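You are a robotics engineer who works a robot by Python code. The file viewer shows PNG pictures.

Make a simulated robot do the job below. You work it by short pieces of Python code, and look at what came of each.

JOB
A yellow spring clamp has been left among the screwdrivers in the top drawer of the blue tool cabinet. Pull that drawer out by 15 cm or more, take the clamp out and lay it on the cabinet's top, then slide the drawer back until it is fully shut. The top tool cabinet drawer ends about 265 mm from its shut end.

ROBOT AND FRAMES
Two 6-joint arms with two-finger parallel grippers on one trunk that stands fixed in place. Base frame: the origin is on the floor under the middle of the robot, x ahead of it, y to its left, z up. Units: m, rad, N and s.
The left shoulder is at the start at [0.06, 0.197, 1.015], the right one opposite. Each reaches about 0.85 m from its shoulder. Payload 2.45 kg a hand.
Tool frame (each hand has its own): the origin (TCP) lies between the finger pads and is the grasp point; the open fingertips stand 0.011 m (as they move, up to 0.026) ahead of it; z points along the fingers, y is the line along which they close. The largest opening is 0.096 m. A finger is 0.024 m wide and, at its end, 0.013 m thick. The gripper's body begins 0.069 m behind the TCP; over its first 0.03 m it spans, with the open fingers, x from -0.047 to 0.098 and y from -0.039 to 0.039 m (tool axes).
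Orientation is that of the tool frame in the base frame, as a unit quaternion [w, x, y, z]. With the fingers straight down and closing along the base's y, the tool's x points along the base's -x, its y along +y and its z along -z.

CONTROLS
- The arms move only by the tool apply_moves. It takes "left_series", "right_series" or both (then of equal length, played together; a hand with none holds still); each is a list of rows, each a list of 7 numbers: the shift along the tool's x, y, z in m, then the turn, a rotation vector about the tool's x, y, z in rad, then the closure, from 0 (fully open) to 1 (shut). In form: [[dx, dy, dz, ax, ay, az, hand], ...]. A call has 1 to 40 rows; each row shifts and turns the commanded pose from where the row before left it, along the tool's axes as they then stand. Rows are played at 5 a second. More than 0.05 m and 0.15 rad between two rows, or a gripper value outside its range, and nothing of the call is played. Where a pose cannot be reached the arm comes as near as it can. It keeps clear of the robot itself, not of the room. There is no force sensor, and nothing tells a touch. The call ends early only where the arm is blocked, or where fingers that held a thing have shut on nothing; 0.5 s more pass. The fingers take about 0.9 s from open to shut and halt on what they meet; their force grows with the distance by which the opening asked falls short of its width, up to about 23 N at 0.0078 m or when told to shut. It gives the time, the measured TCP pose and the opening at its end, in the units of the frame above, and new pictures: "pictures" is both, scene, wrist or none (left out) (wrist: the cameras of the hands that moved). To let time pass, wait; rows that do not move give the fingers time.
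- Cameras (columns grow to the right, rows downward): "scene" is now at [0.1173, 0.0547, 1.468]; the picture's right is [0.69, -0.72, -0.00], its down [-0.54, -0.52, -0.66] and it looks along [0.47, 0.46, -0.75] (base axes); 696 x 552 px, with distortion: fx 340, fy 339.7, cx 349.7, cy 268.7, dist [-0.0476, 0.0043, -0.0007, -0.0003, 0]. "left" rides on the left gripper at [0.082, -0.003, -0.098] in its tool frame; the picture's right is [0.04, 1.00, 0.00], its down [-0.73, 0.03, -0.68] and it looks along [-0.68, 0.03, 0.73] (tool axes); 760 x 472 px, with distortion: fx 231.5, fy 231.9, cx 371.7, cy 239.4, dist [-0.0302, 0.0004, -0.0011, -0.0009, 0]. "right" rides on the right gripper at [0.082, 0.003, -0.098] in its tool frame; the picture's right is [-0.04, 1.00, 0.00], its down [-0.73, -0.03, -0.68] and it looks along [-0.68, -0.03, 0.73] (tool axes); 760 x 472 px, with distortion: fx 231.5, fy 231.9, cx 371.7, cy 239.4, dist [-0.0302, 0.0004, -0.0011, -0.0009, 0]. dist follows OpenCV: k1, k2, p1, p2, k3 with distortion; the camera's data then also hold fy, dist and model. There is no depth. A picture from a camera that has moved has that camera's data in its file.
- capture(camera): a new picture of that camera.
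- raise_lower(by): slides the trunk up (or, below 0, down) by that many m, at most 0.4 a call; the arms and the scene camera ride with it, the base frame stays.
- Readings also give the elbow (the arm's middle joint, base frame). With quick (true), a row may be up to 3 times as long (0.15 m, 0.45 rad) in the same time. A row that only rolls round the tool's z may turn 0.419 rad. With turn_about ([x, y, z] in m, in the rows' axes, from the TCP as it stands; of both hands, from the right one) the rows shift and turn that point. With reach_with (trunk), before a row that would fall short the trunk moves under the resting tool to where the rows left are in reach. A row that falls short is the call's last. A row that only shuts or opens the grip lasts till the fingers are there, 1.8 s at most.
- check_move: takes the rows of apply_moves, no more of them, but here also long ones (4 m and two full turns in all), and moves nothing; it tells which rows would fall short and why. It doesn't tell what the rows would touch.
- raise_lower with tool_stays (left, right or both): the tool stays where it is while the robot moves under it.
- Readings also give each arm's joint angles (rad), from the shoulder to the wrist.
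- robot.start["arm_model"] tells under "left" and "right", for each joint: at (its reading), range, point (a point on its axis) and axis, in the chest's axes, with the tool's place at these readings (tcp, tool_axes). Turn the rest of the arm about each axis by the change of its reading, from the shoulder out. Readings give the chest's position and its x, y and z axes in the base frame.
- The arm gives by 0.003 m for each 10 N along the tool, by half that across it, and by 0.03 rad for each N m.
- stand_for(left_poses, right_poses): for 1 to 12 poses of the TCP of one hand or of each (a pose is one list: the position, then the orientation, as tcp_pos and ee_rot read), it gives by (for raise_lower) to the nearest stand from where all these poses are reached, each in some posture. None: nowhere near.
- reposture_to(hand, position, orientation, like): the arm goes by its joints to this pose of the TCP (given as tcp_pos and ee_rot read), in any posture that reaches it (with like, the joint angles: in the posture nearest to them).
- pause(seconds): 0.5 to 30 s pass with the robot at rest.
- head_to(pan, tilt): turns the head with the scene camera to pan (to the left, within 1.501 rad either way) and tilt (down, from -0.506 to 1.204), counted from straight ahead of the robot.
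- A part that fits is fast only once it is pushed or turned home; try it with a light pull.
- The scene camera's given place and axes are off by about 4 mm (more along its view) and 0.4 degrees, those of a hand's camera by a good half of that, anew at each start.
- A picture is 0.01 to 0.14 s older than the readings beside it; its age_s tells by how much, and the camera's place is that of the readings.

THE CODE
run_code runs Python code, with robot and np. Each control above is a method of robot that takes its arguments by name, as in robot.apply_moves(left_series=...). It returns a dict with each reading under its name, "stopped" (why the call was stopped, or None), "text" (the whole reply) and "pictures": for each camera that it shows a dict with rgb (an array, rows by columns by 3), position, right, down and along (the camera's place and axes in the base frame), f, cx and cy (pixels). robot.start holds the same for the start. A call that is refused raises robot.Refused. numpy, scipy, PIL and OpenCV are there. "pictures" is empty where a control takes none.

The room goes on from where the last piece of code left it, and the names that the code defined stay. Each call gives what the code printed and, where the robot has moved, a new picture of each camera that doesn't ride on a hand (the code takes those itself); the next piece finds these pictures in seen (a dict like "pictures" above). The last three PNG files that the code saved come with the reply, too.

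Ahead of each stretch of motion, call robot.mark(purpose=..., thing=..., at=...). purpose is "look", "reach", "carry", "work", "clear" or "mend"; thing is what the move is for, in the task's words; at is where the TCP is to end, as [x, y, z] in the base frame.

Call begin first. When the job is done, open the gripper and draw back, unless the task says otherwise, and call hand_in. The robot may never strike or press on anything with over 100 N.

Request:
begin()

```text
The code runs in /workdir/runs/start0.
clock: 0.0
left_tcp_pos: [0.2916, 0.3948, 1.1952]
left_ee_rot: [0.001, 0.0, 1.0, 0.0]
left_width: 0.0958
left_joint angles: [0.206, -0.19, 0.0, 1.489, -0.349, 1.756, -0.286]
left_elbow: [0.0297, 0.3084, 1.3316]
right_tcp_pos: [0.3716, 0.0185, 1.2421]
right_ee_rot: [0.0, -0.001, 1.0, 0.0]
right_width: 0.0964
right_joint angles: [-0.855, 0.511, 0.0, 0.925, -0.246, 1.963, 0.791]
right_elbow: [0.1894, -0.1536, 1.3252]
trunk travel left (down, up): [-0.49, 0.1]
chest position: [-0.0004, -0.0, 1.0138]
chest axes: [[1.0, 0.0, -0.0003], [0.0, 1.0, 0.0], [0.0003, 0.0, 1.0]]
head pan, tilt: [0.766, 0.853]
at 0 s; pictures: scene
```

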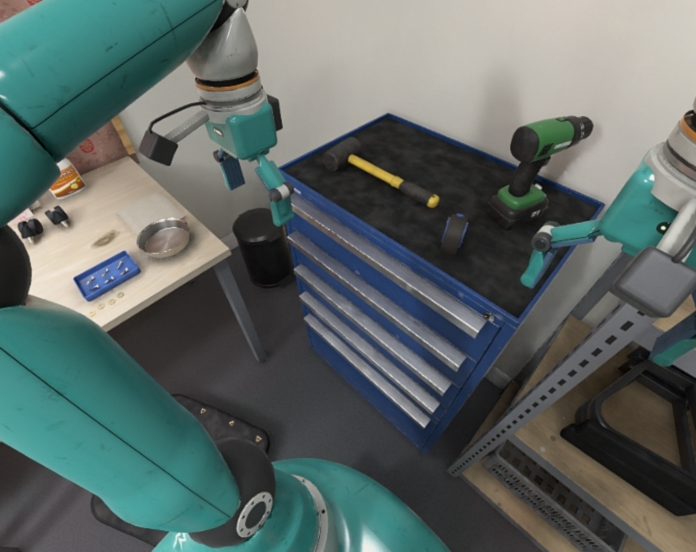

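```python
from PIL import Image
import cv2, json
print(robot.start.keys())
print(robot.start['text'])
print(robot.start['arm_model'])
P={}
for c in ['scene','left','right']:
    r=robot.capture(camera=c)
    p=r['pictures'][c]; P[c]=p
    print(c,{k:v for k,v in p.items() if k!='rgb'})
    im=Image.fromarray(p['rgb']); im=im.resize((im.width*2,im.height*2),Image.LANCZOS); im.save(f'{c}0.png')
```

```text
dict_keys(['stopped', 'text', 'clock', 'left_tcp_pos', 'left_ee_rot', 'left_width', 'left_joint angles', 'left_elbow', 'right_tcp_pos', 'right_ee_rot', 'right_width', 'right_joint angles', 'right_elbow', 'trunk travel left (down, up)', 'chest position', 'chest axes', 'head pan, tilt', 'pictures', 'arm_model'])
clock: 0.0
left_tcp_pos: [0.2916, 0.3948, 1.1952]
left_ee_rot: [0.001, 0.0, 1.0, 0.0]
left_width: 0.0958
left_joint angles: [0.206, -0.19, 0.0, 1.489, -0.349, 1.756, -0.286]
left_elbow: [0.0297, 0.3084, 1.3316]
right_tcp_pos: [0.3716, 0.0185, 1.2421]
right_ee_rot: [0.0, -0.001, 1.0, 0.0]
right_width: 0.0964
right_joint angles: [-0.855, 0.511, 0.0, 0.925, -0.246, 1.963, 0.791]
right_elbow: [0.1894, -0.1536, 1.3252]
trunk travel left (down, up): [-0.49, 0.1]
chest position: [-0.0004, -0.0, 1.0138]
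chest axes: [[1.0, 0.0, -0.0003], [0.0, 1.0, 0.0], [0.0003, 0.0, 1.0]]
head pan, tilt: [0.766, 0.853]
{'left': {'at': [0.20612, -0.19007, 0.0, 1.48789, -0.34819, 1.75615, -0.28623], 'range': [[-2.25147, 2.25147], [-1.46608, 2.05949], [0.0, 0.0], [0.03491, 2.56563], [-2.86234, 2.86234], [-2.00713, 2.00713], [-3.00197, 3.00197]], 'point': [[0.0597, 0.1429, -0.147], [0.0597, 0.1972, 0.0015], [0.041, 0.2273, 0.0955], [0.0317, 0.3067, 0.3186], [0.1084, 0.3419, 0.3684], [0.2912, 0.3958, 0.4045], [0.2913, 0.3958, 0.3345]], 'axis': [[-0.0003, 0.3429, 0.9394], [-0.2045, 0.9195, -0.3357], [0.0, 0.0, 0.0], [-0.2045, 0.9195, -0.3357], [-0.9425, -0.2775, -0.186], [-0.2824, 0.9593, -0.0004], [-0.0018, -0.0001, 1.0]], 'slides': [False, False, False, False, False, False, False], 'tcp': [0.2916, 0.3958, 0.1829], 'tool_axes': [[-1.0, -0.0001, -0.0018], [-0.0001, 1.0, 0.0001], [0.0018, 0.0001, -1.0]]}, 'right': {'at': [-0.85521, 0.51103, 0.0, 0.9252, -0.24557, 1.96332, 0.79046], 'range': [[-2.25147, 2.25147], [-1.46608, 2.05949], [0.0, 0.0], [0.03491, 2.56563], [-2.86234, 2.86234], [-2.00713, 2.00713], [-3.00197, 3.00197]], 'point': [[0.0597, -0.143, -0.147], [0.0597, -0.1972, 0.0015], [0.0919, -0.1924, 0.0965], [0.1873, -0.1534, 0.3099], [0.2435, -0.1089, 0.3767], [0.3696, 0.0184, 0.4509], [0.3696, 0.0184, 0.3809]], 'axis': [[0.0003, 0.3429, -0.9394], [-0.7548, 0.6163, 0.2247], [0.0, 0.0, 0.0], [-0.7548, 0.6163, 0.2247], [0.65, 0.6565, 0.3827], [-0.7106, 0.7036, 0.0001], [0.0001, 0.0002, -1.0]], 'slides': [False, False, False, False, False, False, False], 'tcp': [0.3696, 0.0185, 0.2293], 'tool_axes': [[-1.0, 0.0, -0.0001], [0.0, 1.0, 0.0002], [0.0001, 0.0002, -1.0]]}}
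scene {'position': array([0.1173, 0.0547, 1.468 ]), 'right': array([ 6.933e-01, -7.207e-01, -2.000e-04]), 'down': array([-0.5433, -0.5225, -0.6571]), 'along': array([ 0.4734,  0.4557, -0.7538]), 'f': 340.0, 'cx': 349.7, 'cy': 268.7, 'fy': 339.7, 'dist': array([-0.0476,  0.0043, -0.0007, -0.0003,  0.    ]), 'model': 'radial', 'age_s': 0.036}
left {'position': array([0.209 , 0.3928, 1.2915]), 'right': array([-4.190e-02,  9.991e-01,  3.000e-04]), 'down': array([0.733 , 0.0305, 0.6795]), 'along': array([ 0.6789,  0.0287, -0.7337]), 'f': 231.5, 'cx': 371.7, 'cy': 239.4, 'fy': 231.9, 'dist': array([-0.0302,  0.0004, -0.0011, -0.0009,  0.    ]), 'model': 'radial', 'age_s': 0.043}
right {'position': array([0.2882, 0.0231, 1.3382]), 'right': array([ 4.160e-02,  9.991e-01, -9.000e-04]), 'down': array([ 0.7341, -0.0299,  0.6785]), 'along': array([ 0.6778, -0.0288, -0.7346]), 'f': 231.5, 'cx': 371.7, 'cy': 239.4, 'fy': 231.9, 'dist': array([-0.0302,  0.0004, -0.0011, -0.0009,  0.    ]), 'model': 'radial', 'age_s': 0.029}
at 0 s; pictures: scene0.png, left0.png, right0.png
```

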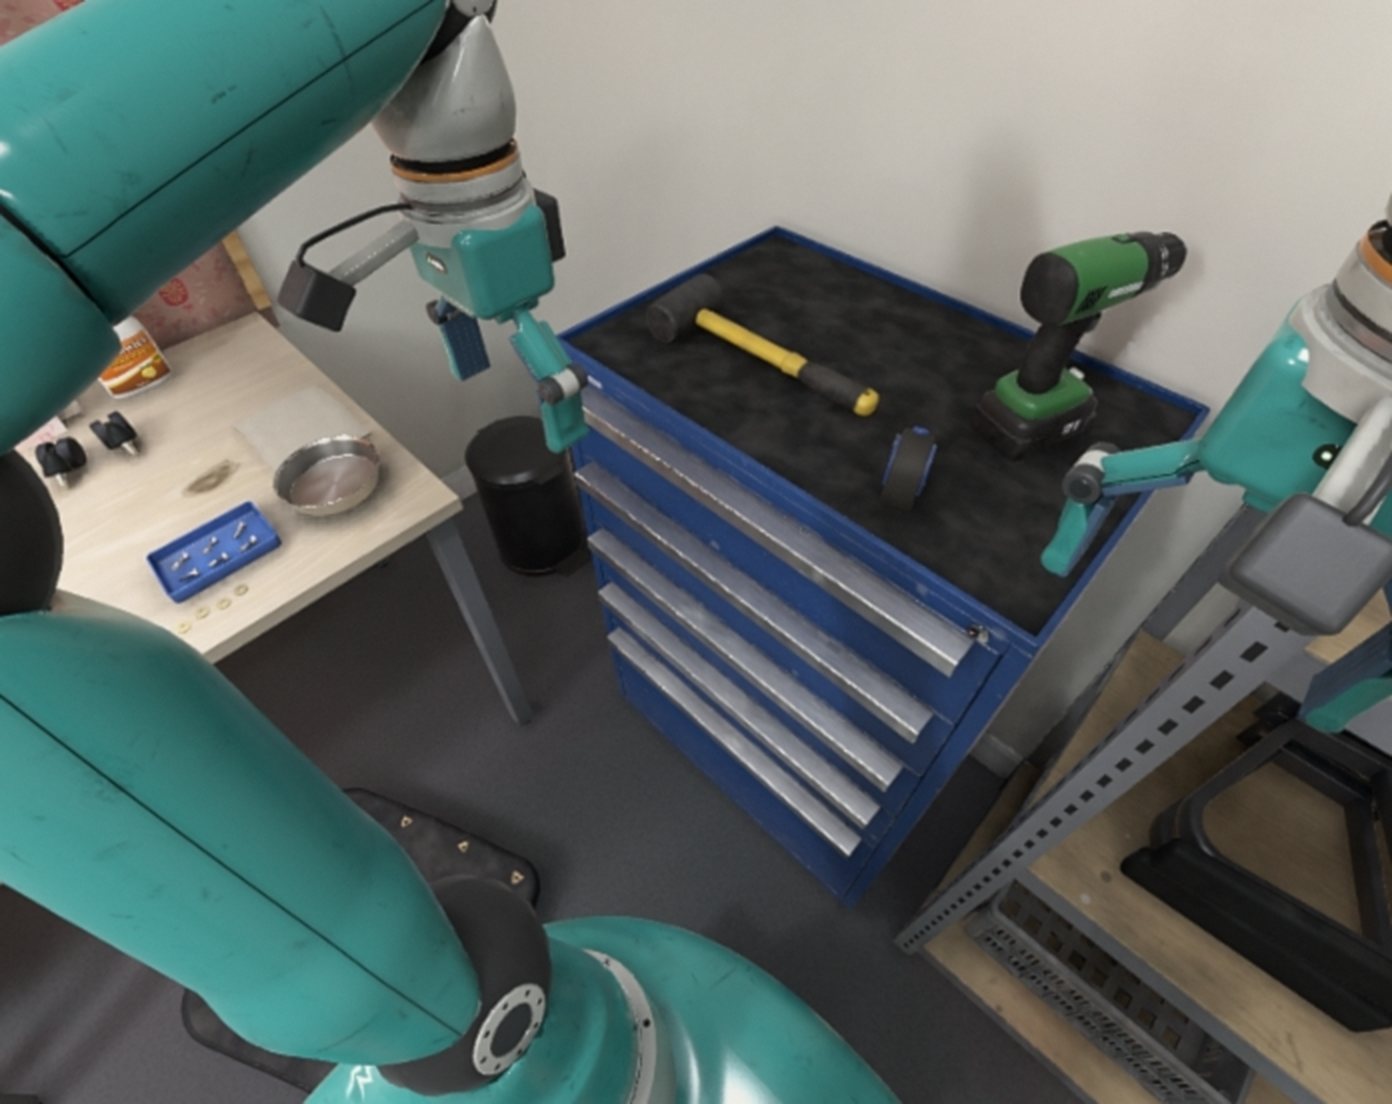

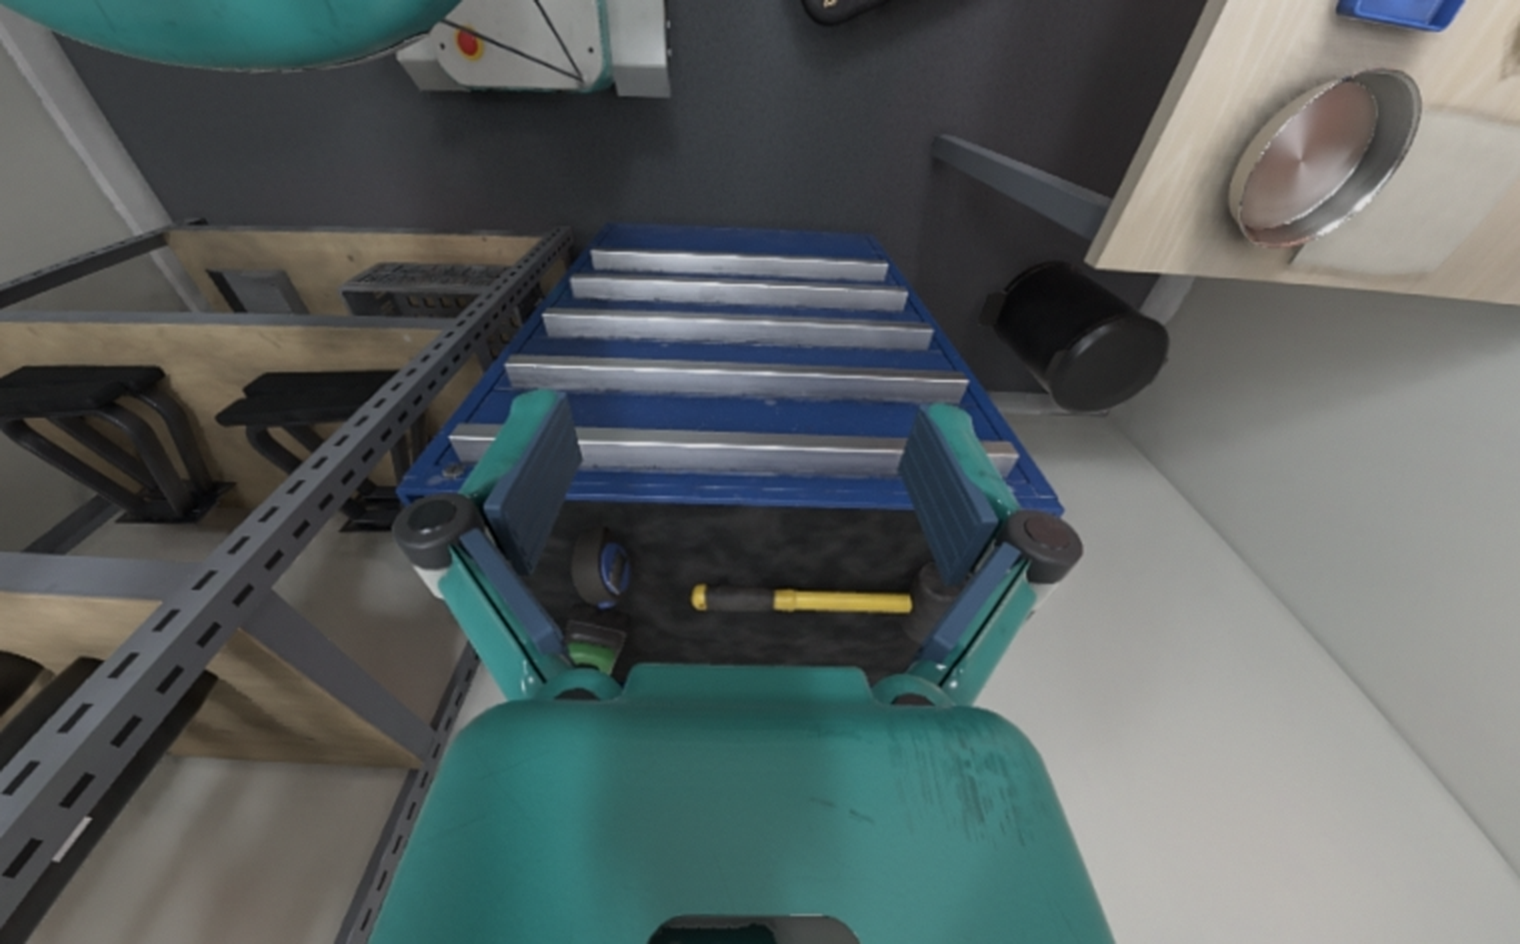

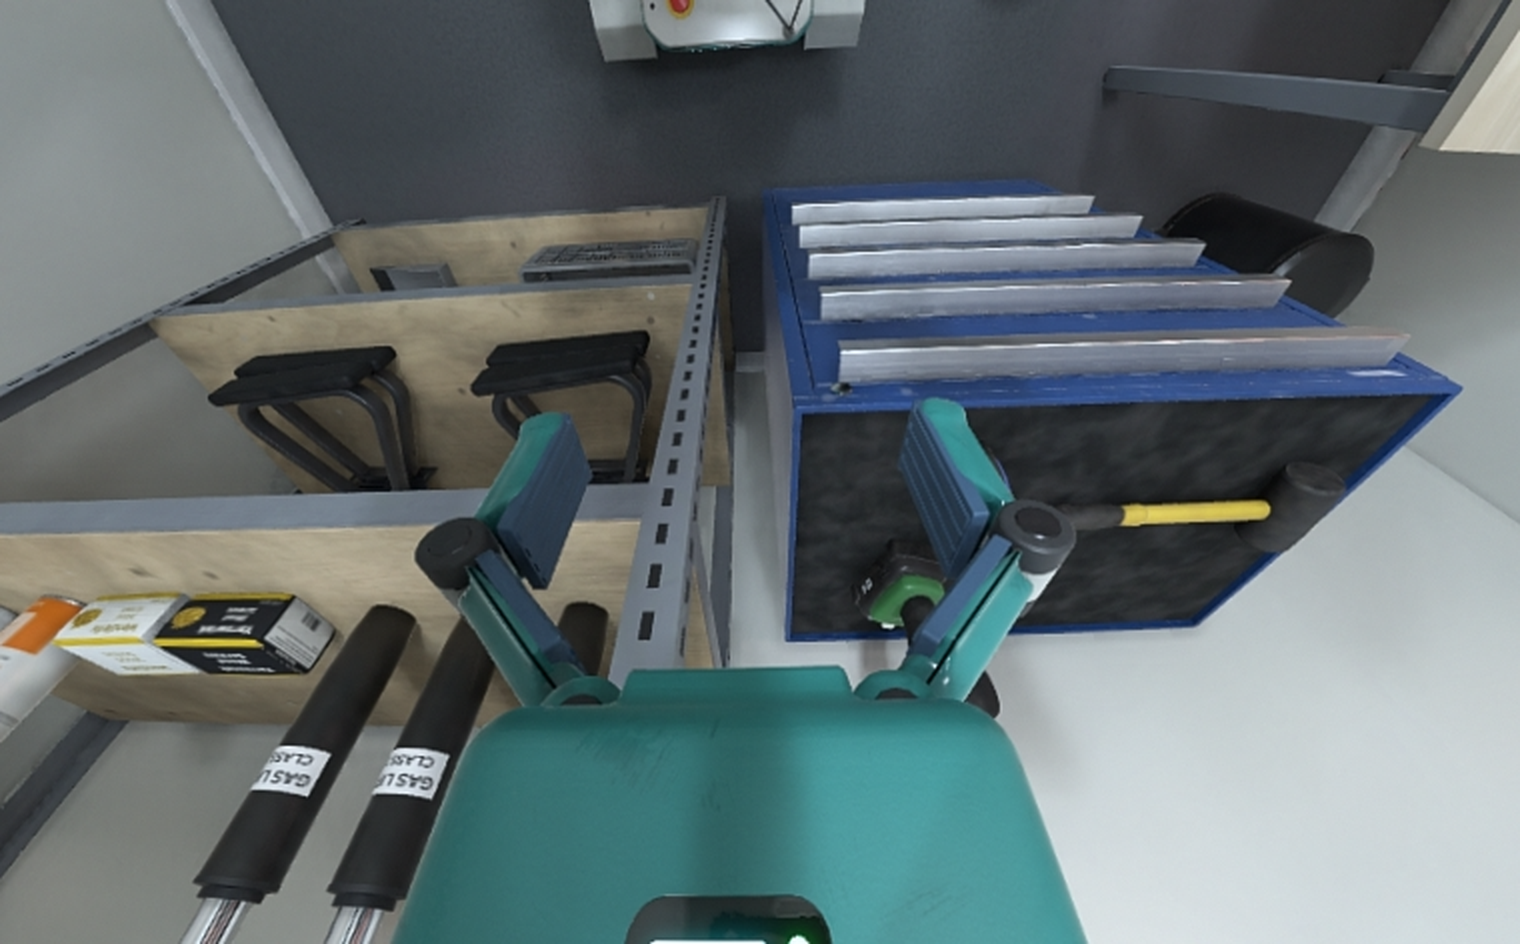

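```python
from scipy.spatial.transform import Rotation as Rot
from PIL import ImageDraw
def K(p): return np.array([[p['f'],0,p['cx']],[0,p['fy'],p['cy']],[0,0,1.]])
def Rm(p): return np.array([p['right'],p['down'],p['along']]).T
def ray(p,uv):
    n=cv2.undistortPointsIter(np.array([[uv]],float),K(p),np.array(p['dist'],float),None,None,(3,100,1e-9))[0,0]
    d=Rm(p)@np.array([n[0],n[1],1]); return np.array(p['position']),d/np.linalg.norm(d)
def proj(p,X):
    X=np.atleast_2d(np.array(X,float)); Xc=(X-p['position'])@Rm(p)
    return cv2.projectPoints(Xc,np.zeros(3),np.zeros(3),K(p),np.array(p['dist'],float))[0][:,0]
def tri(obs):
    A=np.zeros((3,3));b=np.zeros(3)
    for p,uv in obs:
        o,d=ray(p,uv);M=np.eye(3)-np.outer(d,d);A+=M;b+=M@o
    X=np.linalg.solve(A,b)
    return X,[np.round(proj(p,X)[0]-uv,1) for p,uv in obs]
def onplane(p,uv,ax,v):
    o,d=ray(p,uv);return o+d*(v-o[ax])/d[ax]
def crop(p,box,s,name,step=10,gamma=1,pts=None):
    a=p['rgb']
    if gamma!=1:a=(255*(a/255.)**gamma).astype(np.uint8)
    im=Image.fromarray(a).crop(box);im=im.resize((im.width*s,im.height*s),Image.BICUBIC)
    d=ImageDraw.Draw(im)
    for x in range((box[0]//step+1)*step,box[2],step):
        X=(x-box[0]+.5)*s;d.line([X,0,X,8],fill='red');d.text((X+2,8),str(x),fill='red')
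    for y in range((box[1]//step+1)*step,box[3],step):
        Y=(y-box[1]+.5)*s;d.line([0,Y,8,Y],fill='red');d.text((10,Y-5),str(y),fill='red')
    if pts is not None:
        for u,v in pts:
            X=(u-box[0]+.5)*s;Y=(v-box[1]+.5)*s;d.ellipse([X-2,Y-2,X+2,Y+2],fill='magenta')
    im.save(name)
h=lambda u,v:((u-.5)/2,(v-.5)/2)
S,L,R=P['scene'],P['left'],P['right']
print('front right top',tri([(S,h(1036,646)),(L,h(398,490)),(R,h(794,408))]))
print('front left top',tri([(S,h(558,337)),(L,h(1063,512)),(R,h(1462,388))]))
print('back left top',tri([(S,h(777,228)),(R,h(1198,625))]))
print('back right top',tri([(S,h(1209,409)),(R,h(786,640))]))
crop(S,(440,280,540,380),10,'a.png')
crop(R,(390,130,490,220),10,'b.png')
crop(L,(190,170,290,260),10,'c.png')
```

```text
front right top (array([0.54237779, 0.06055021, 0.96533875]), [array([-0.8,  1.3]), array([0. , 0.8]), array([0.1, 0.5])])
front left top (array([0.5457001 , 0.73762063, 0.9666251 ]), [array([-3. ,  1.9]), array([-1.9,  1. ]), array([-0.9,  3. ])])
back left top (array([0.95348036, 0.69721413, 0.99036297]), [array([-1.1,  2.1]), array([0.3, 2.3])])
back right top (array([0.98330796, 0.05892979, 0.97491726]), [array([-2.6,  1.6]), array([-0.7,  1.9])])
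at 0 s; pictures: a.png, b.png, c.png
```

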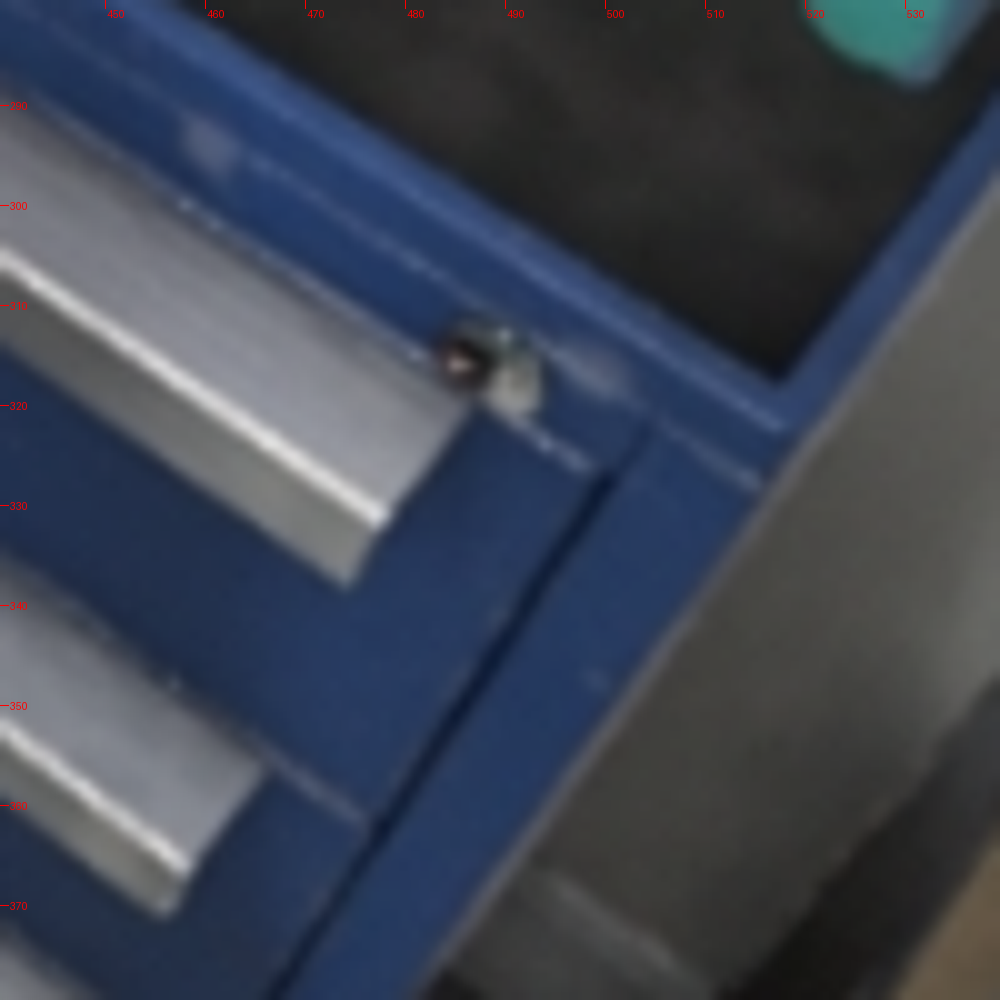

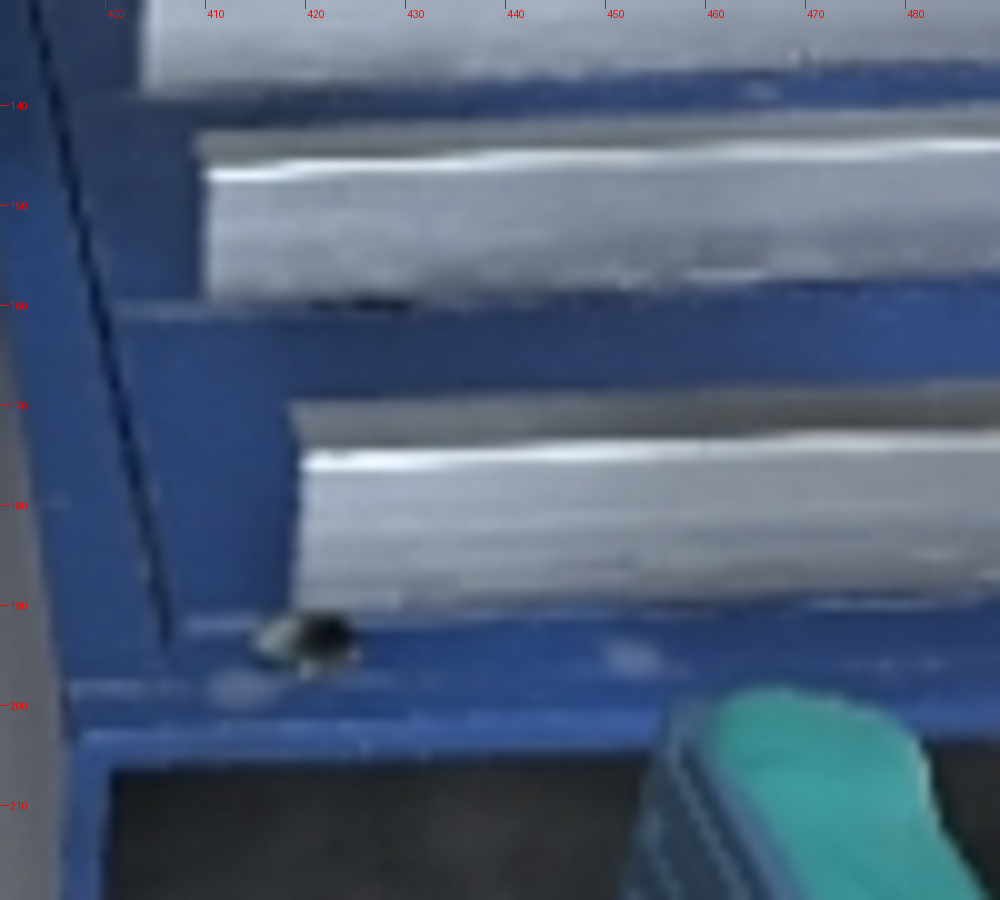

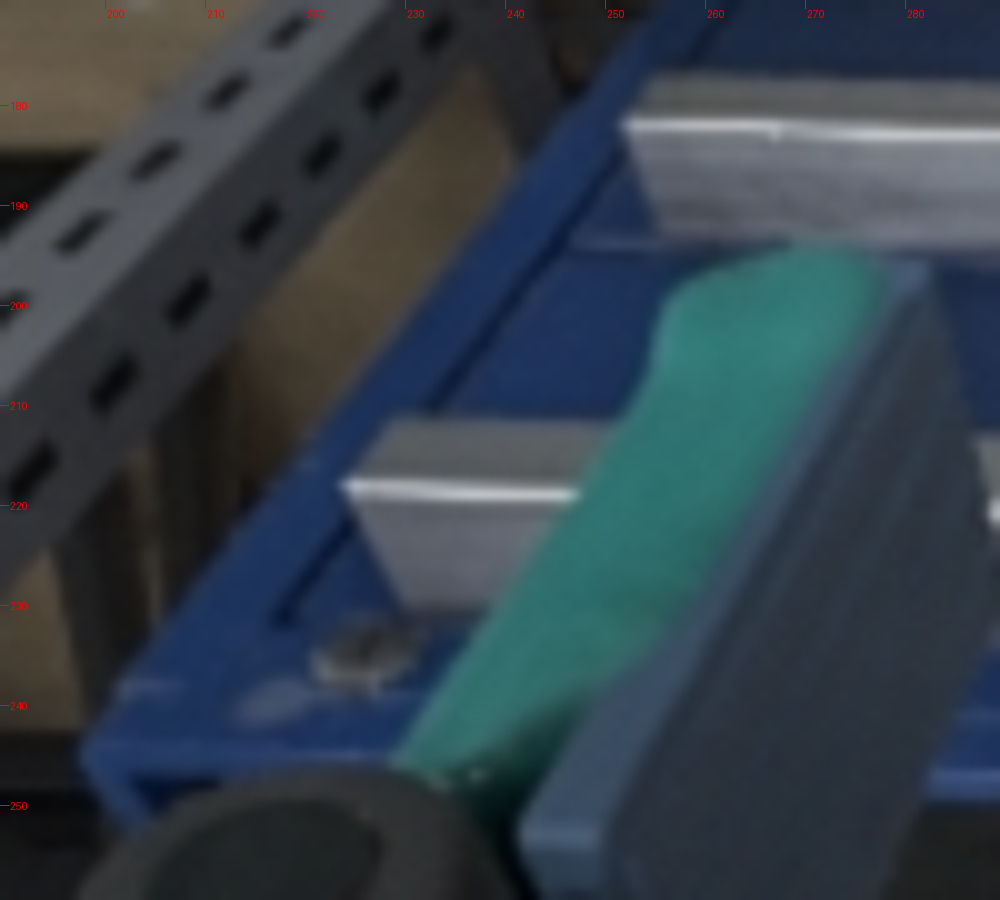

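```python
print('handle top front R',tri([(S,(477.8,331.7)),(R,(419.6,175.6)),(L,(223.6,218))]))
print('handle bottom front R',tri([(S,(474.3,338.7)),(R,(418.4,169.5)),(L,(228.8,211.2))]))
print('handle top back R',tri([(S,(487,319.8)),(R,(418.8,191.2)),(L,(230,231))]))
print('2 handle top front R',tri([(S,(458.3,366.7)),(R,(410,147)),(L,(251.6,181.8))]))
print('2 handle bottom front R',tri([(S,(456,371.4)),(R,(409.2,142.5)),(L,(255,176.8))]))
print('2 handle top back R',tri([(S,(466.2,356.3)),(R,(409.8,160)),(L,(256,193.6))]))
print('rim',tri([(S,(518.3,322.6)),(R,(397,203.3)),(L,(198,244.3))]))
print('rim inner',tri([(S,(517.6,318)),(R,(400.5,206.5)),]))
crop(S,(265,160,365,260),10,'a.png')
crop(R,(640,130,740,220),10,'b.png')
crop(L,(450,170,550,270),10,'c.png')
```

```text
handle top front R (array([0.50563525, 0.10659563, 0.92560416]), [array([-1.3,  1.6]), array([-0.1,  0.4]), array([0. , 1.5])])
handle bottom front R (array([0.50462585, 0.10683682, 0.9026893 ]), [array([-1.7,  1.1]), array([-0.5,  0.6]), array([-0.1,  1.1])])
handle top back R (array([0.53946339, 0.10749673, 0.92672871]), [array([-1.5,  1.4]), array([-0.4,  0.3]), array([0. , 1.5])])
2 handle top front R (array([0.50675823, 0.10652967, 0.77731324]), [array([-1. ,  1.3]), array([0. , 0.3]), array([0. , 1.2])])
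2 handle bottom front R (array([0.5052016 , 0.10669408, 0.75483219]), [array([-1.6,  1.5]), array([-0.2,  0.7]), array([-0.1,  1.3])])
2 handle top back R (array([0.5398762 , 0.10770917, 0.77757072]), [array([-1.2,  1.1]), array([-0.2,  0.4]), array([-0.1,  1. ])])
rim (array([0.54082169, 0.06042784, 0.96670087]), [array([-1.4,  1.6]), array([-0.2,  0.7]), array([-0. ,  1.2])])
rim inner (array([0.52396462, 0.06418836, 1.0002503 ]), [array([0.1, 0.3]), array([0.3, 0.2])])
at 0 s; pictures: a.png, b.png, c.png
```

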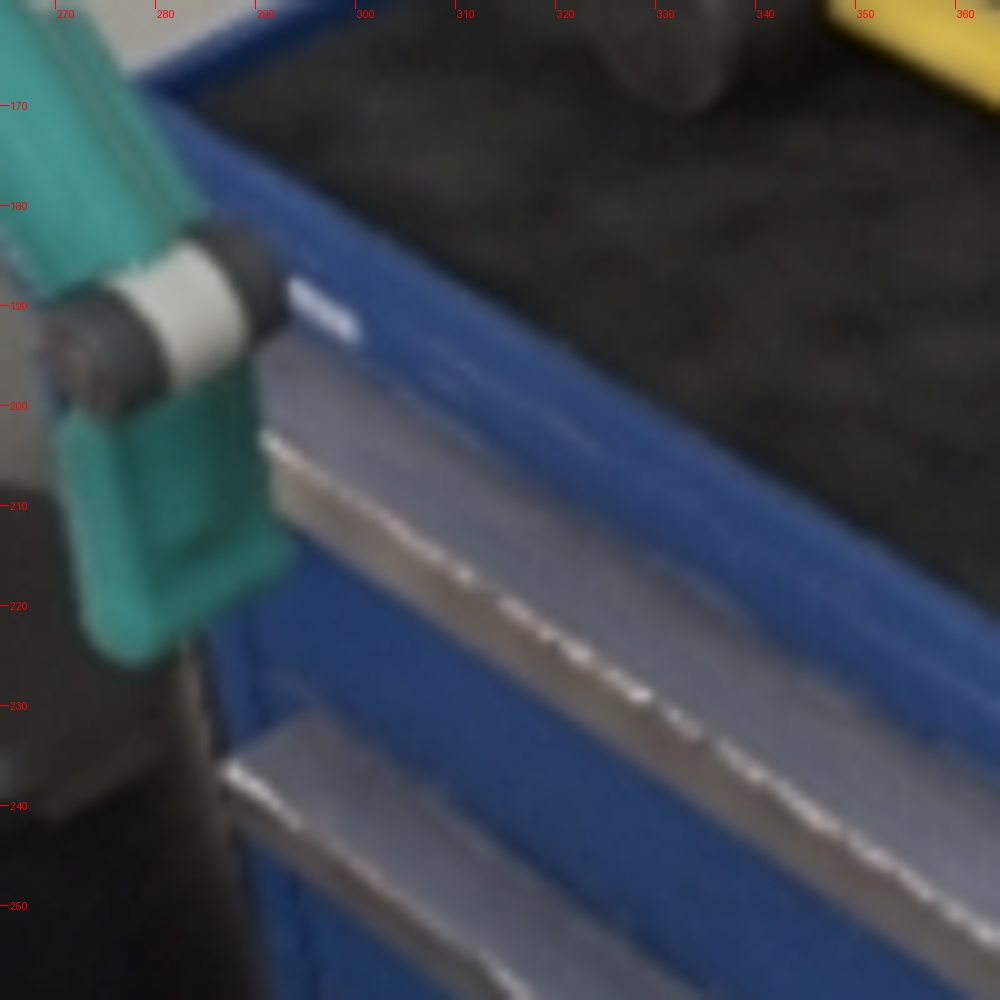

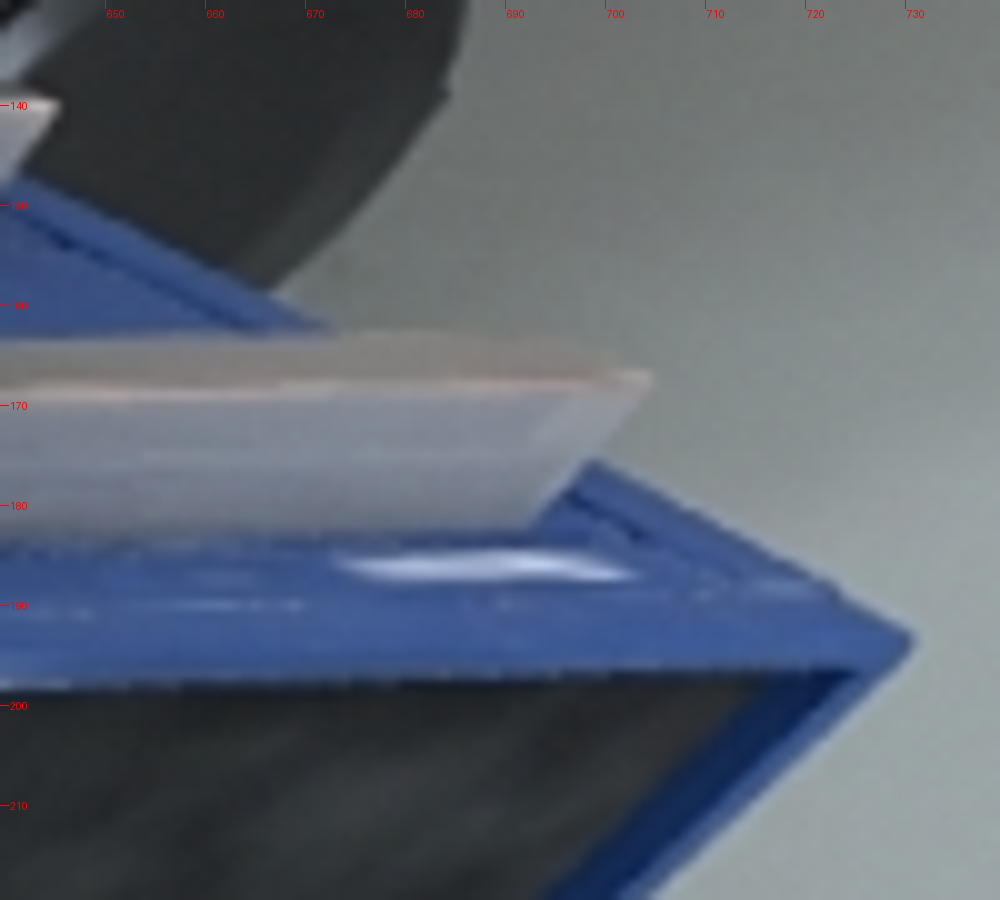

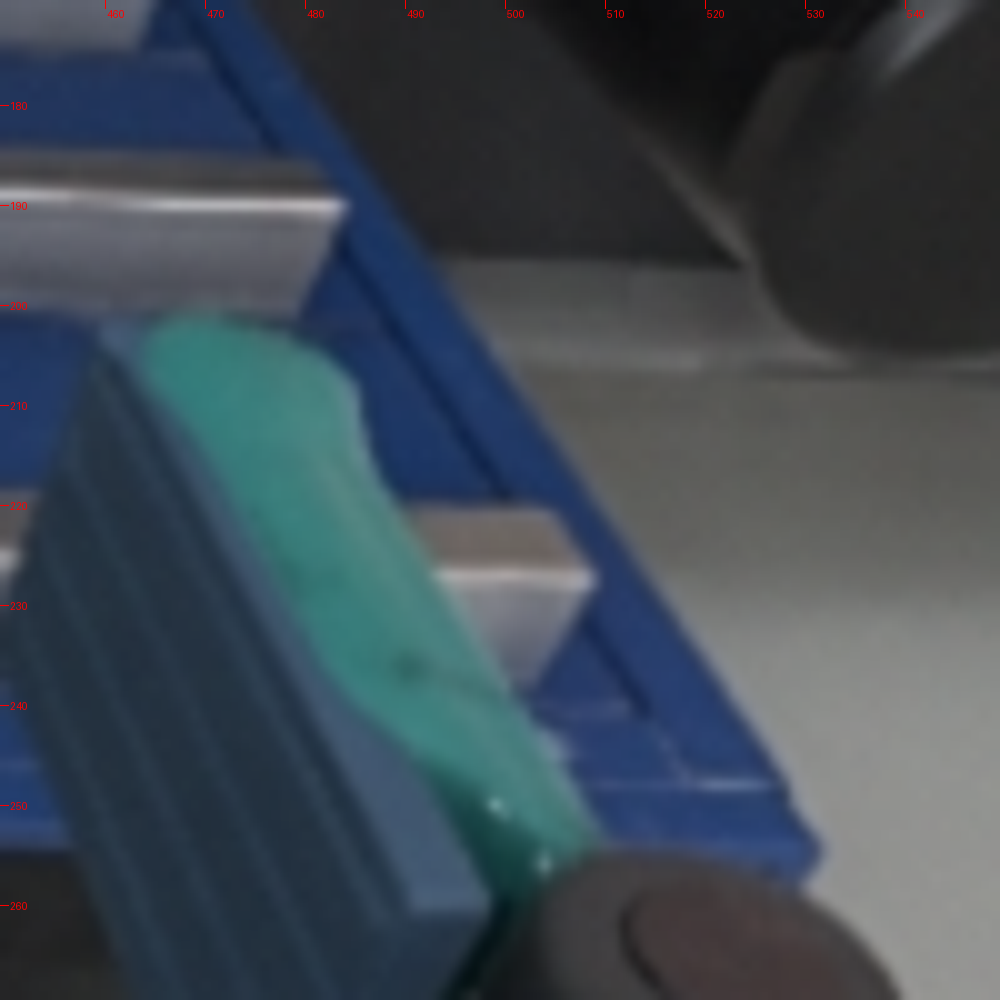

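```python
print('handle top front L',tri([(R,(704.8,167)),(L,(509,227.3))]))
print('handle top back L',tri([(R,(692,182.6)),(L,(502.5,238))]))
print('2 handle top front L',tri([(S,(286.7,236.3)),(R,(645.6,139.8)),(L,(484.3,190))]))
print('2 handle top back L',tri([(S,(296,230.5)),(L,(479,201))]))
print('rim L',tri([(R,(731,193.5)),(L,(532,254.3))]))
from scipy.optimize import least_squares
# model-based adjust: cabinet frame (x0,y0,yaw), dims
obs=[('htfR',{'S':(477.8,331.7),'R':(419.6,175.6),'L':(223.6,218)}),
('hbfR',{'S':(474.3,338.7),'R':(418.4,169.5),'L':(228.8,211.2)}),
('htbR',{'S':(487,319.8),'R':(418.8,191.2),'L':(230,231)}),
('2tfR',{'S':(458.3,366.7),'R':(410,147),'L':(251.6,181.8)}),
('2bfR',{'S':(456,371.4),'R':(409.2,142.5),'L':(255,176.8)}),
('2tbR',{'S':(466.2,356.3),'R':(409.8,160),'L':(256,193.6)}),
('rimR',{'S':(518.3,322.6),'R':(397,203.3),'L':(198,244.3)}),
('htfL',{'R':(704.8,167),'L':(509,227.3)}),
('htbL',{'R':(692,182.6),'L':(502.5,238)}),
('2tfL',{'S':(286.7,236.3),'R':(645.6,139.8),'L':(484.3,190)}),
('2tbL',{'S':(296,230.5),'L':(479,201)}),
('rimL',{'R':(731,193.5),'L':(532,254.3)}),
('bL',{'S':h(777,228),'R':h(1198,625)}),
('bR',{'S':h(1209,409),'R':h(786,640)}),
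('fR',{'S':h(849,906),'R':h(763,190),'L':h(607,224)}),
('fL',{'R':h(1030,180),'L':h(873,234)}),
]
def model(q):
    x0,y0,yaw,W,D,H,hw,hd,z1,z2,lip,xf=q
    m={'htfR':(xf-hd,-hw,z1),'hbfR':(xf-hd,-hw,z1-lip),'htbR':(xf,-hw,z1),'2tfR':(xf-hd,-hw,z2),'2bfR':(xf-hd,-hw,z2-lip),'2tbR':(xf,-hw,z2),
    'rimR':(0,-W,H),'rimL':(0,W,H),'htfL':(xf-hd,hw,z1),'htbL':(xf,hw,z1),'2tfL':(xf-hd,hw,z2),'2tbL':(xf,hw,z2),'bL':(D,W,H),'bR':(D,-W,H),'fR':(0,-W,0),'fL':(0,W,0)}
    Rz=Rot.from_rotvec([0,0,yaw])
    return {k:Rz.apply(v)+[x0,y0,0] for k,v in m.items()}
def adj(p,e):
    q=dict(p);r=Rot.from_rotvec(e[3:]);q['position']=p['position']+e[:3]
    for k in('right','down','along'):q[k]=r.apply(p[k])
    return q
def res(v):
    m=model(v[:12]);C={'S':adj(S,v[12:18]),'L':adj(L,v[18:24]),'R':adj(R,v[24:30])}
    o=[(proj(C[c],m[k])[0]-uv)/(0.5 if k[0] not in 'bf' else 1.2) for k,d in obs for c,uv in d.items()]
    pr=v[12:]/np.array([.004]*3+[.007]*3+([.0025]*3+[.005]*3)*2)
    return np.r_[np.concatenate(o),pr]
v0=np.r_[.54,.4,0,.34,.45,.966,.29,.034,.926,.777,.023,0,np.zeros(18)]
so=least_squares(res,v0);np.set_printoptions(precision=4,suppress=True,linewidth=150)
print(so.x[:12]);print(so.x[12:].reshape(3,6));print(so.cost);print(np.sqrt(np.diag(np.linalg.inv(so.jac.T@so.jac)))[:12])
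```

```text
handle top front L (array([0.50595147, 0.69597194, 0.91842814]), [array([0.2, 0.6]), array([-0.2, -0.6])])
handle top back L (array([0.54009593, 0.69751322, 0.91757503]), [array([-0.2, -0.4]), array([0.1, 0.4])])
2 handle top front L (array([0.50702682, 0.69339701, 0.77517461]), [array([-1.6,  1.7]), array([0.1, 1.5]), array([-0.7,  1.3])])
2 handle top back L (array([0.54656516, 0.69676572, 0.7702581 ]), [array([-1.1,  1.6]), array([-0.2,  2.2])])
rim L (array([0.54251135, 0.74424205, 0.96111399]), [array([0.2, 0.4]), array([-0.1, -0.4])])
[ 0.5388  0.3995  0.0025  0.3375  0.4533  0.9671  0.2911  0.0339  0.9255  0.7787  0.0241 -0.0014]
[[-0.0008 -0.0003 -0.0012 -0.0011  0.0047  0.0074]
 [ 0.0019  0.0004 -0.0007 -0.0008 -0.0009 -0.0005]
 [-0.0016 -0.0003  0.0011  0.0025 -0.0012 -0.0004]]
14.345320455889848
[0.0027 0.0026 0.0033 0.0019 0.0041 0.0023 0.0016 0.0005 0.0025 0.0031 0.001  0.0007]
at 0 s; pictures: none, as the robot has not moved
```

```python
AM=robot.start['arm_model'];CH=np.array(robot.start['chest position'])
def fk(q,hand='left',ch=None,pts=False):
    m=AM[hand];ch=CH if ch is None else ch
    Rr=np.eye(3);t=np.zeros(3);ps=[]
    for i in range(7):
        p=np.array(m['point'][i]);a=np.array(m['axis'][i])
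        ps.append(Rr@p+t+ch)
        if np.linalg.norm(a)<.5:continue
        Ri=Rot.from_rotvec(a/np.linalg.norm(a)*(q[i]-m['at'][i])).as_matrix()
        t=t+Rr@(p-Ri@p);Rr=Rr@Ri
    pos=Rr@np.array(m['tcp'])+t+ch;Ro=Rr@np.array(m['tool_axes']).T
    return (pos,Ro,np.array(ps)) if pts else (pos,Ro)
ID=[0,1,3,4,5,6]
def ik(pos,Ro,q0,hand='left',ch=None):
    rg=np.array(AM[hand]['range'])[ID]
    def f(v):
        q=np.zeros(7);q[ID]=v;p,r=fk(q,hand,ch)
        return np.r_[p-pos,0.2*Rot.from_matrix(r@Ro.T).as_rotvec()]
    s=least_squares(f,np.clip(np.array(q0)[ID],rg[:,0]+1e-4,rg[:,1]-1e-4),bounds=(rg[:,0],rg[:,1]))
    q=np.zeros(7);q[ID]=s.x;return q,np.linalg.norm(s.fun)
def q2R(q):return Rot.from_quat([q[1],q[2],q[3],q[0]]).as_matrix()
def R2q(Rr):x=Rot.from_matrix(Rr).as_quat();return [x[3],x[0],x[1],x[2]]
def frame(z,x):
    z=np.array(z,float);z/=np.linalg.norm(z);x=np.array(x,float);x-=z*(x@z);x/=np.linalg.norm(x);return np.array([x,np.cross(z,x),z]).T
from scipy.spatial.transform import Slerp
st=robot.start
p0=np.array(st['left_tcp_pos']);R0=q2R(st['left_ee_rot']);q0=np.array(st['left_joint angles'])
def trace(way,q,n=6,ch=None,hand='left',every=2):
    for (pa,Ra),(pb,Rb) in zip(way[:-1],way[1:]):
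        sl=Slerp([0,1],Rot.from_matrix([Ra,Rb]))
        for i in range(1,n+1):
            t=i/n;p=np.array(pa)*(1-t)+np.array(pb)*t
            q,e=ik(p,sl(t).as_matrix(),q,hand,ch)
            if i%every==0:print(p.round(3),q.round(2),round(e,4),'elbow',fk(q,hand,ch,True)[2][3].round(2))
    return q
for sx in (1,-1):
  for y in (0.42,0.52):
    print('cam side',sx,'y',y)
    Rg=frame([1,0,0],[0,sx,0])
    trace([(p0,R0),([.44,y,.9135],Rg),([.506,y,.9135],Rg),([.27,y,.9135],Rg)],q0,every=3)
```

```text
cam side 1 y 0.42
[0.366 0.407 1.054] [ 0.38 -0.4   0.    2.45 -1.28  0.27 -0.05] 0.0 elbow [-0.03  0.27  1.33]
[0.44  0.42  0.914] [ 0.99  0.59  0.    2.41 -1.   -1.49 -1.8 ] 0.0 elbow [0.18 0.46 1.2 ]
[0.473 0.42  0.914] [ 0.9   0.61  0.    2.34 -0.91 -1.45 -1.77] 0.0 elbow [0.2  0.45 1.19]
[0.506 0.42  0.914] [ 0.83  0.64  0.    2.26 -0.84 -1.4  -1.74] 0.0 elbow [0.21 0.44 1.19]
[0.388 0.42  0.914] [ 1.16  0.57  0.    2.5  -1.16 -1.54 -1.85] 0.0 elbow [0.14 0.47 1.2 ]
[0.27  0.42  0.914] [ 1.62  0.56  0.    2.57 -1.62 -1.57 -1.9 ] 0.0023 elbow [0.05 0.48 1.19]
cam side 1 y 0.52
[0.366 0.457 1.054] [ 0.61 -0.35  0.    2.35 -0.53  0.12 -0.91] 0.0 elbow [-0.01  0.27  1.34]
[0.44  0.52  0.914] [ 1.13  0.6   0.    2.09 -1.17 -1.38 -1.51] 0.0 elbow [0.15 0.47 1.19]
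[0.473 0.52  0.914] [ 1.05  0.62  0.    2.03 -1.11 -1.34 -1.49] 0.0 elbow [0.17 0.47 1.18]
[0.506 0.52  0.914] [ 0.98  0.66  0.    1.96 -1.05 -1.29 -1.47] 0.0 elbow [0.19 0.46 1.18]
[0.388 0.52  0.914] [ 1.26  0.57  0.    2.17 -1.29 -1.45 -1.53] 0.0 elbow [0.12 0.48 1.19]
[0.27  0.52  0.914] [ 1.6   0.54  0.    2.23 -1.6  -1.58 -1.55] 0.0 elbow [0.05 0.48 1.2 ]
cam side -1 y 0.42
[0.366 0.407 1.054] [ 0.91 -0.17  0.    2.09  0.78  0.96 -0.78] 0.0 elbow [0.05 0.3  1.34]
[0.44  0.42  0.914] [ 0.99  0.59  0.    2.41  2.14  1.49 -1.8 ] 0.0 elbow [0.18 0.46 1.2 ]
[0.473 0.42  0.914] [ 0.9   0.61  0.    2.34  2.23  1.45 -1.77] 0.0 elbow [0.2  0.45 1.19]
[0.506 0.42  0.914] [ 0.83  0.64  0.    2.26  2.3   1.4  -1.74] 0.0 elbow [0.21 0.44 1.19]
[0.388 0.42  0.914] [ 1.16  0.57  0.    2.5   1.98  1.54 -1.85] 0.0 elbow [0.14 0.47 1.2 ]
[0.27  0.42  0.914] [ 1.61  0.56  0.    2.57  1.52  1.57 -1.9 ] 0.0023 elbow [0.05 0.48 1.19]
cam side -1 y 0.52
[0.366 0.457 1.054] [ 1.   -0.07  0.    1.93  0.77  1.07 -0.81] 0.0 elbow [0.07 0.32 1.33]
[0.44  0.52  0.914] [ 1.13  0.6   0.    2.09  1.97  1.38 -1.51] 0.0 elbow [0.15 0.47 1.19]
[0.473 0.52  0.914] [ 1.05  0.62  0.    2.03  2.04  1.34 -1.49] 0.0 elbow [0.17 0.47 1.18]
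[0.506 0.52  0.914] [ 0.98  0.66  0.    1.96  2.09  1.29 -1.47] 0.0 elbow [0.19 0.46 1.18]
[0.388 0.52  0.914] [ 1.26  0.57  0.    2.17  1.85  1.45 -1.53] 0.0 elbow [0.12 0.48 1.19]
[0.27  0.52  0.914] [ 1.6   0.54  0.    2.23  1.54  1.58 -1.55] 0.0 elbow [0.05 0.48 1.2 ]
at 0 s; pictures: none, as the robot has not moved
```

```python
from scipy.interpolate import CubicSpline, PchipInterpolator
from scipy.spatial.transform import RotationSpline
cur={'r':robot.start}
def pose(hand='left'):
    r=cur['r'];return np.array(r[hand+'_tcp_pos']),q2R(r[hand+'_ee_rot'])
def mkpath(way,g0,hand='left',vs=0.04,vr=0.13,start=None,nmin=2):
    # way: [(pos,R,grip)], smooth spline with eased ends
    p,Rr=start or pose(hand)
    Ps=np.array([p]+[w[0] for w in way],float);Rs=Rot.from_matrix([Rr]+[w[1] for w in way]);G=np.array([g0]+[w[2] for w in way],float)
    d=[max(np.linalg.norm(Ps[i+1]-Ps[i])/vs,(Rs[i].inv()*Rs[i+1]).magnitude()/vr,1e-3) for i in range(len(way))]
    T=np.r_[0,np.cumsum(d)]
    fp=PchipInterpolator(T,Ps);fr=Slerp(T,Rs)
    n=max(nmin,int(np.ceil(T[-1]))+1)
    while True:
        w=np.ones(n)
        if n>=5:w[0]=w[-1]=.4;w[1]=w[-2]=.8
        elif n>=3:w[0]=w[-1]=.6
        ts=np.clip(np.cumsum(w)/w.sum()*T[-1],0,T[-1])
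        poses=[(p,Rr)]+[(fp(t),fr(t).as_matrix()) for t in ts]
        rows=[]
        for (pa,Ra),(pb,Rb),t in zip(poses[:-1],poses[1:],ts):
            rows.append([*(Ra.T@(pb-pa)),*Rot.from_matrix(Ra.T@Rb).as_rotvec(),float(np.interp(t,T,G))])
        A=np.array(rows)
        if np.linalg.norm(A[:,:3],axis=1).max()<min(.049,vs*1.3) and np.linalg.norm(A[:,3:6],axis=1).max()<.148:break
        n+=1
    return A.tolist(),poses
def play(rows,hand='left',pictures='wrist',**k):
    r=robot.apply_moves(**{hand+'_series':rows},pictures=pictures,**k);cur['r']=r
    print('stopped',r['stopped'],'t',r['clock'],r[hand+'_tcp_pos'],r[hand+'_ee_rot'],'w',r[hand+'_width'],r[hand+'_joint angles'],'chest',r['chest position'])
    return r
def save(p,name,s=2,gamma=1):
    a=(255*(p['rgb']/255.)**gamma).astype(np.uint8)
    im=Image.fromarray(a);im.resize((im.width*s,im.height*s),Image.LANCZOS).save(name)
Rg=frame([1,0,0],[0,-1,0]);YH=0.48
rows,poses=mkpath([([.46,YH,.9135],Rg,.35)],0)
print(len(rows))
q=q0
for p_,R_ in poses[1:]:
    q,e=ik(p_,R_,q);print(p_,q.round(2),round(e,4))
c=robot.check_move(left_series=rows+[[0,0,.046,0,0,0,.35],[0,0,-.245,0,0,0,.35]]);print(c['text'])
```

```text
18
[0.2957 0.3969 1.1883] [ 0.25 -0.2   0.    1.51 -0.31  1.7  -0.28] 0.0
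[0.3039 0.401  1.1746] [ 0.34 -0.2   0.    1.55 -0.22  1.61 -0.3 ] 0.0
[0.3142 0.4062 1.1574] [ 0.45 -0.21  0.    1.61 -0.1   1.5  -0.32] 0.0
[0.3245 0.4114 1.1402] [ 0.55 -0.21  0.    1.67  0.02  1.39 -0.36] 0.0
[0.3347 0.4166 1.1231] [ 0.65 -0.2   0.    1.73  0.15  1.29 -0.42] 0.0
[0.345  0.4218 1.1059] [ 0.74 -0.19  0.    1.79  0.29  1.2  -0.48] 0.0
[0.3553 0.427  1.0887] [ 0.82 -0.17  0.    1.85  0.44  1.12 -0.57] 0.0
[0.3655 0.4322 1.0715] [ 0.88 -0.14  0.    1.92  0.6   1.05 -0.66] 0.0
[0.3758 0.4374 1.0543] [ 0.94 -0.09  0.    1.98  0.77  1.   -0.78] 0.0
[0.3861 0.4426 1.0372] [ 0.99 -0.04  0.    2.03  0.95  0.97 -0.9 ] 0.0
[0.3963 0.4478 1.02  ] [ 1.02  0.02  0.    2.09  1.14  0.96 -1.04] 0.0
[0.4066 0.453  1.0028] [ 1.05  0.09  0.    2.13  1.33  0.98 -1.18] 0.0
[0.4169 0.4582 0.9856] [ 1.06  0.17  0.    2.17  1.5   1.02 -1.3 ] 0.0
[0.4271 0.4634 0.9685] [ 1.07  0.26  0.    2.19  1.67  1.08 -1.42] 0.0
[0.4374 0.4686 0.9513] [ 1.07  0.36  0.    2.21  1.81  1.16 -1.51] 0.0
[0.4477 0.4738 0.9341] [ 1.06  0.47  0.    2.21  1.94  1.26 -1.57] 0.0
[0.4559 0.4779 0.9204] [ 1.04  0.55  0.    2.2   2.04  1.35 -1.6 ] 0.0
[0.46   0.48   0.9135] [ 1.03  0.6   0.    2.19  2.08  1.39 -1.61] 0.0
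every row is in reach
at 0 s; pictures: scene
```

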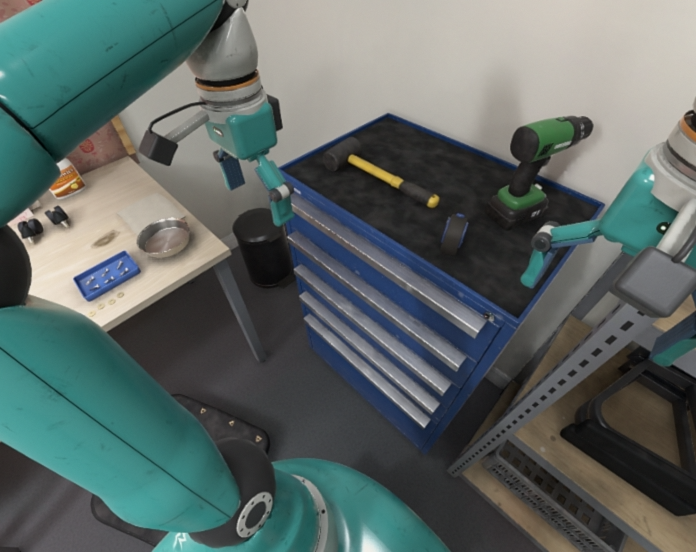

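```python
print('table corner',tri([(S,h(461,503)),(L,h(1090,266)),(R,h(1426,148))]))
robot.mark(purpose='reach',thing='top drawer handle',at=[.506,YH,.9135])
r=play(rows)
L1=r['pictures']['left'];save(L1,'a.png')
print({k:v for k,v in L1.items() if k!='rgb'})
```

```text
table corner (array([0.3725, 0.8061, 0.7314]), [array([-1.5,  1.8]), array([-1.4,  1.2]), array([0.9, 1.9])])
stopped None t 4.8 [0.4606, 0.4787, 0.9132] [-0.498, 0.501, -0.501, 0.5] w 0.0621 [1.033, 0.588, 0.0, 2.196, 2.079, 1.386, -1.606] chest [-0.0002, 0.0001, 1.0138]
{'position': array([0.3616, 0.3988, 0.9181]), 'right': array([-0.005 , -0.041 , -0.9992]), 'down': array([-0.6779,  0.7346, -0.0267]), 'along': array([ 0.735 ,  0.6773, -0.0315]), 'f': 231.5, 'cx': 371.7, 'cy': 239.4, 'fy': 231.9, 'dist': array([-0.0302,  0.0004, -0.0011, -0.0009,  0.    ]), 'model': 'radial', 'age_s': 0.043}
at 5 s; pictures: scene, a.png
```

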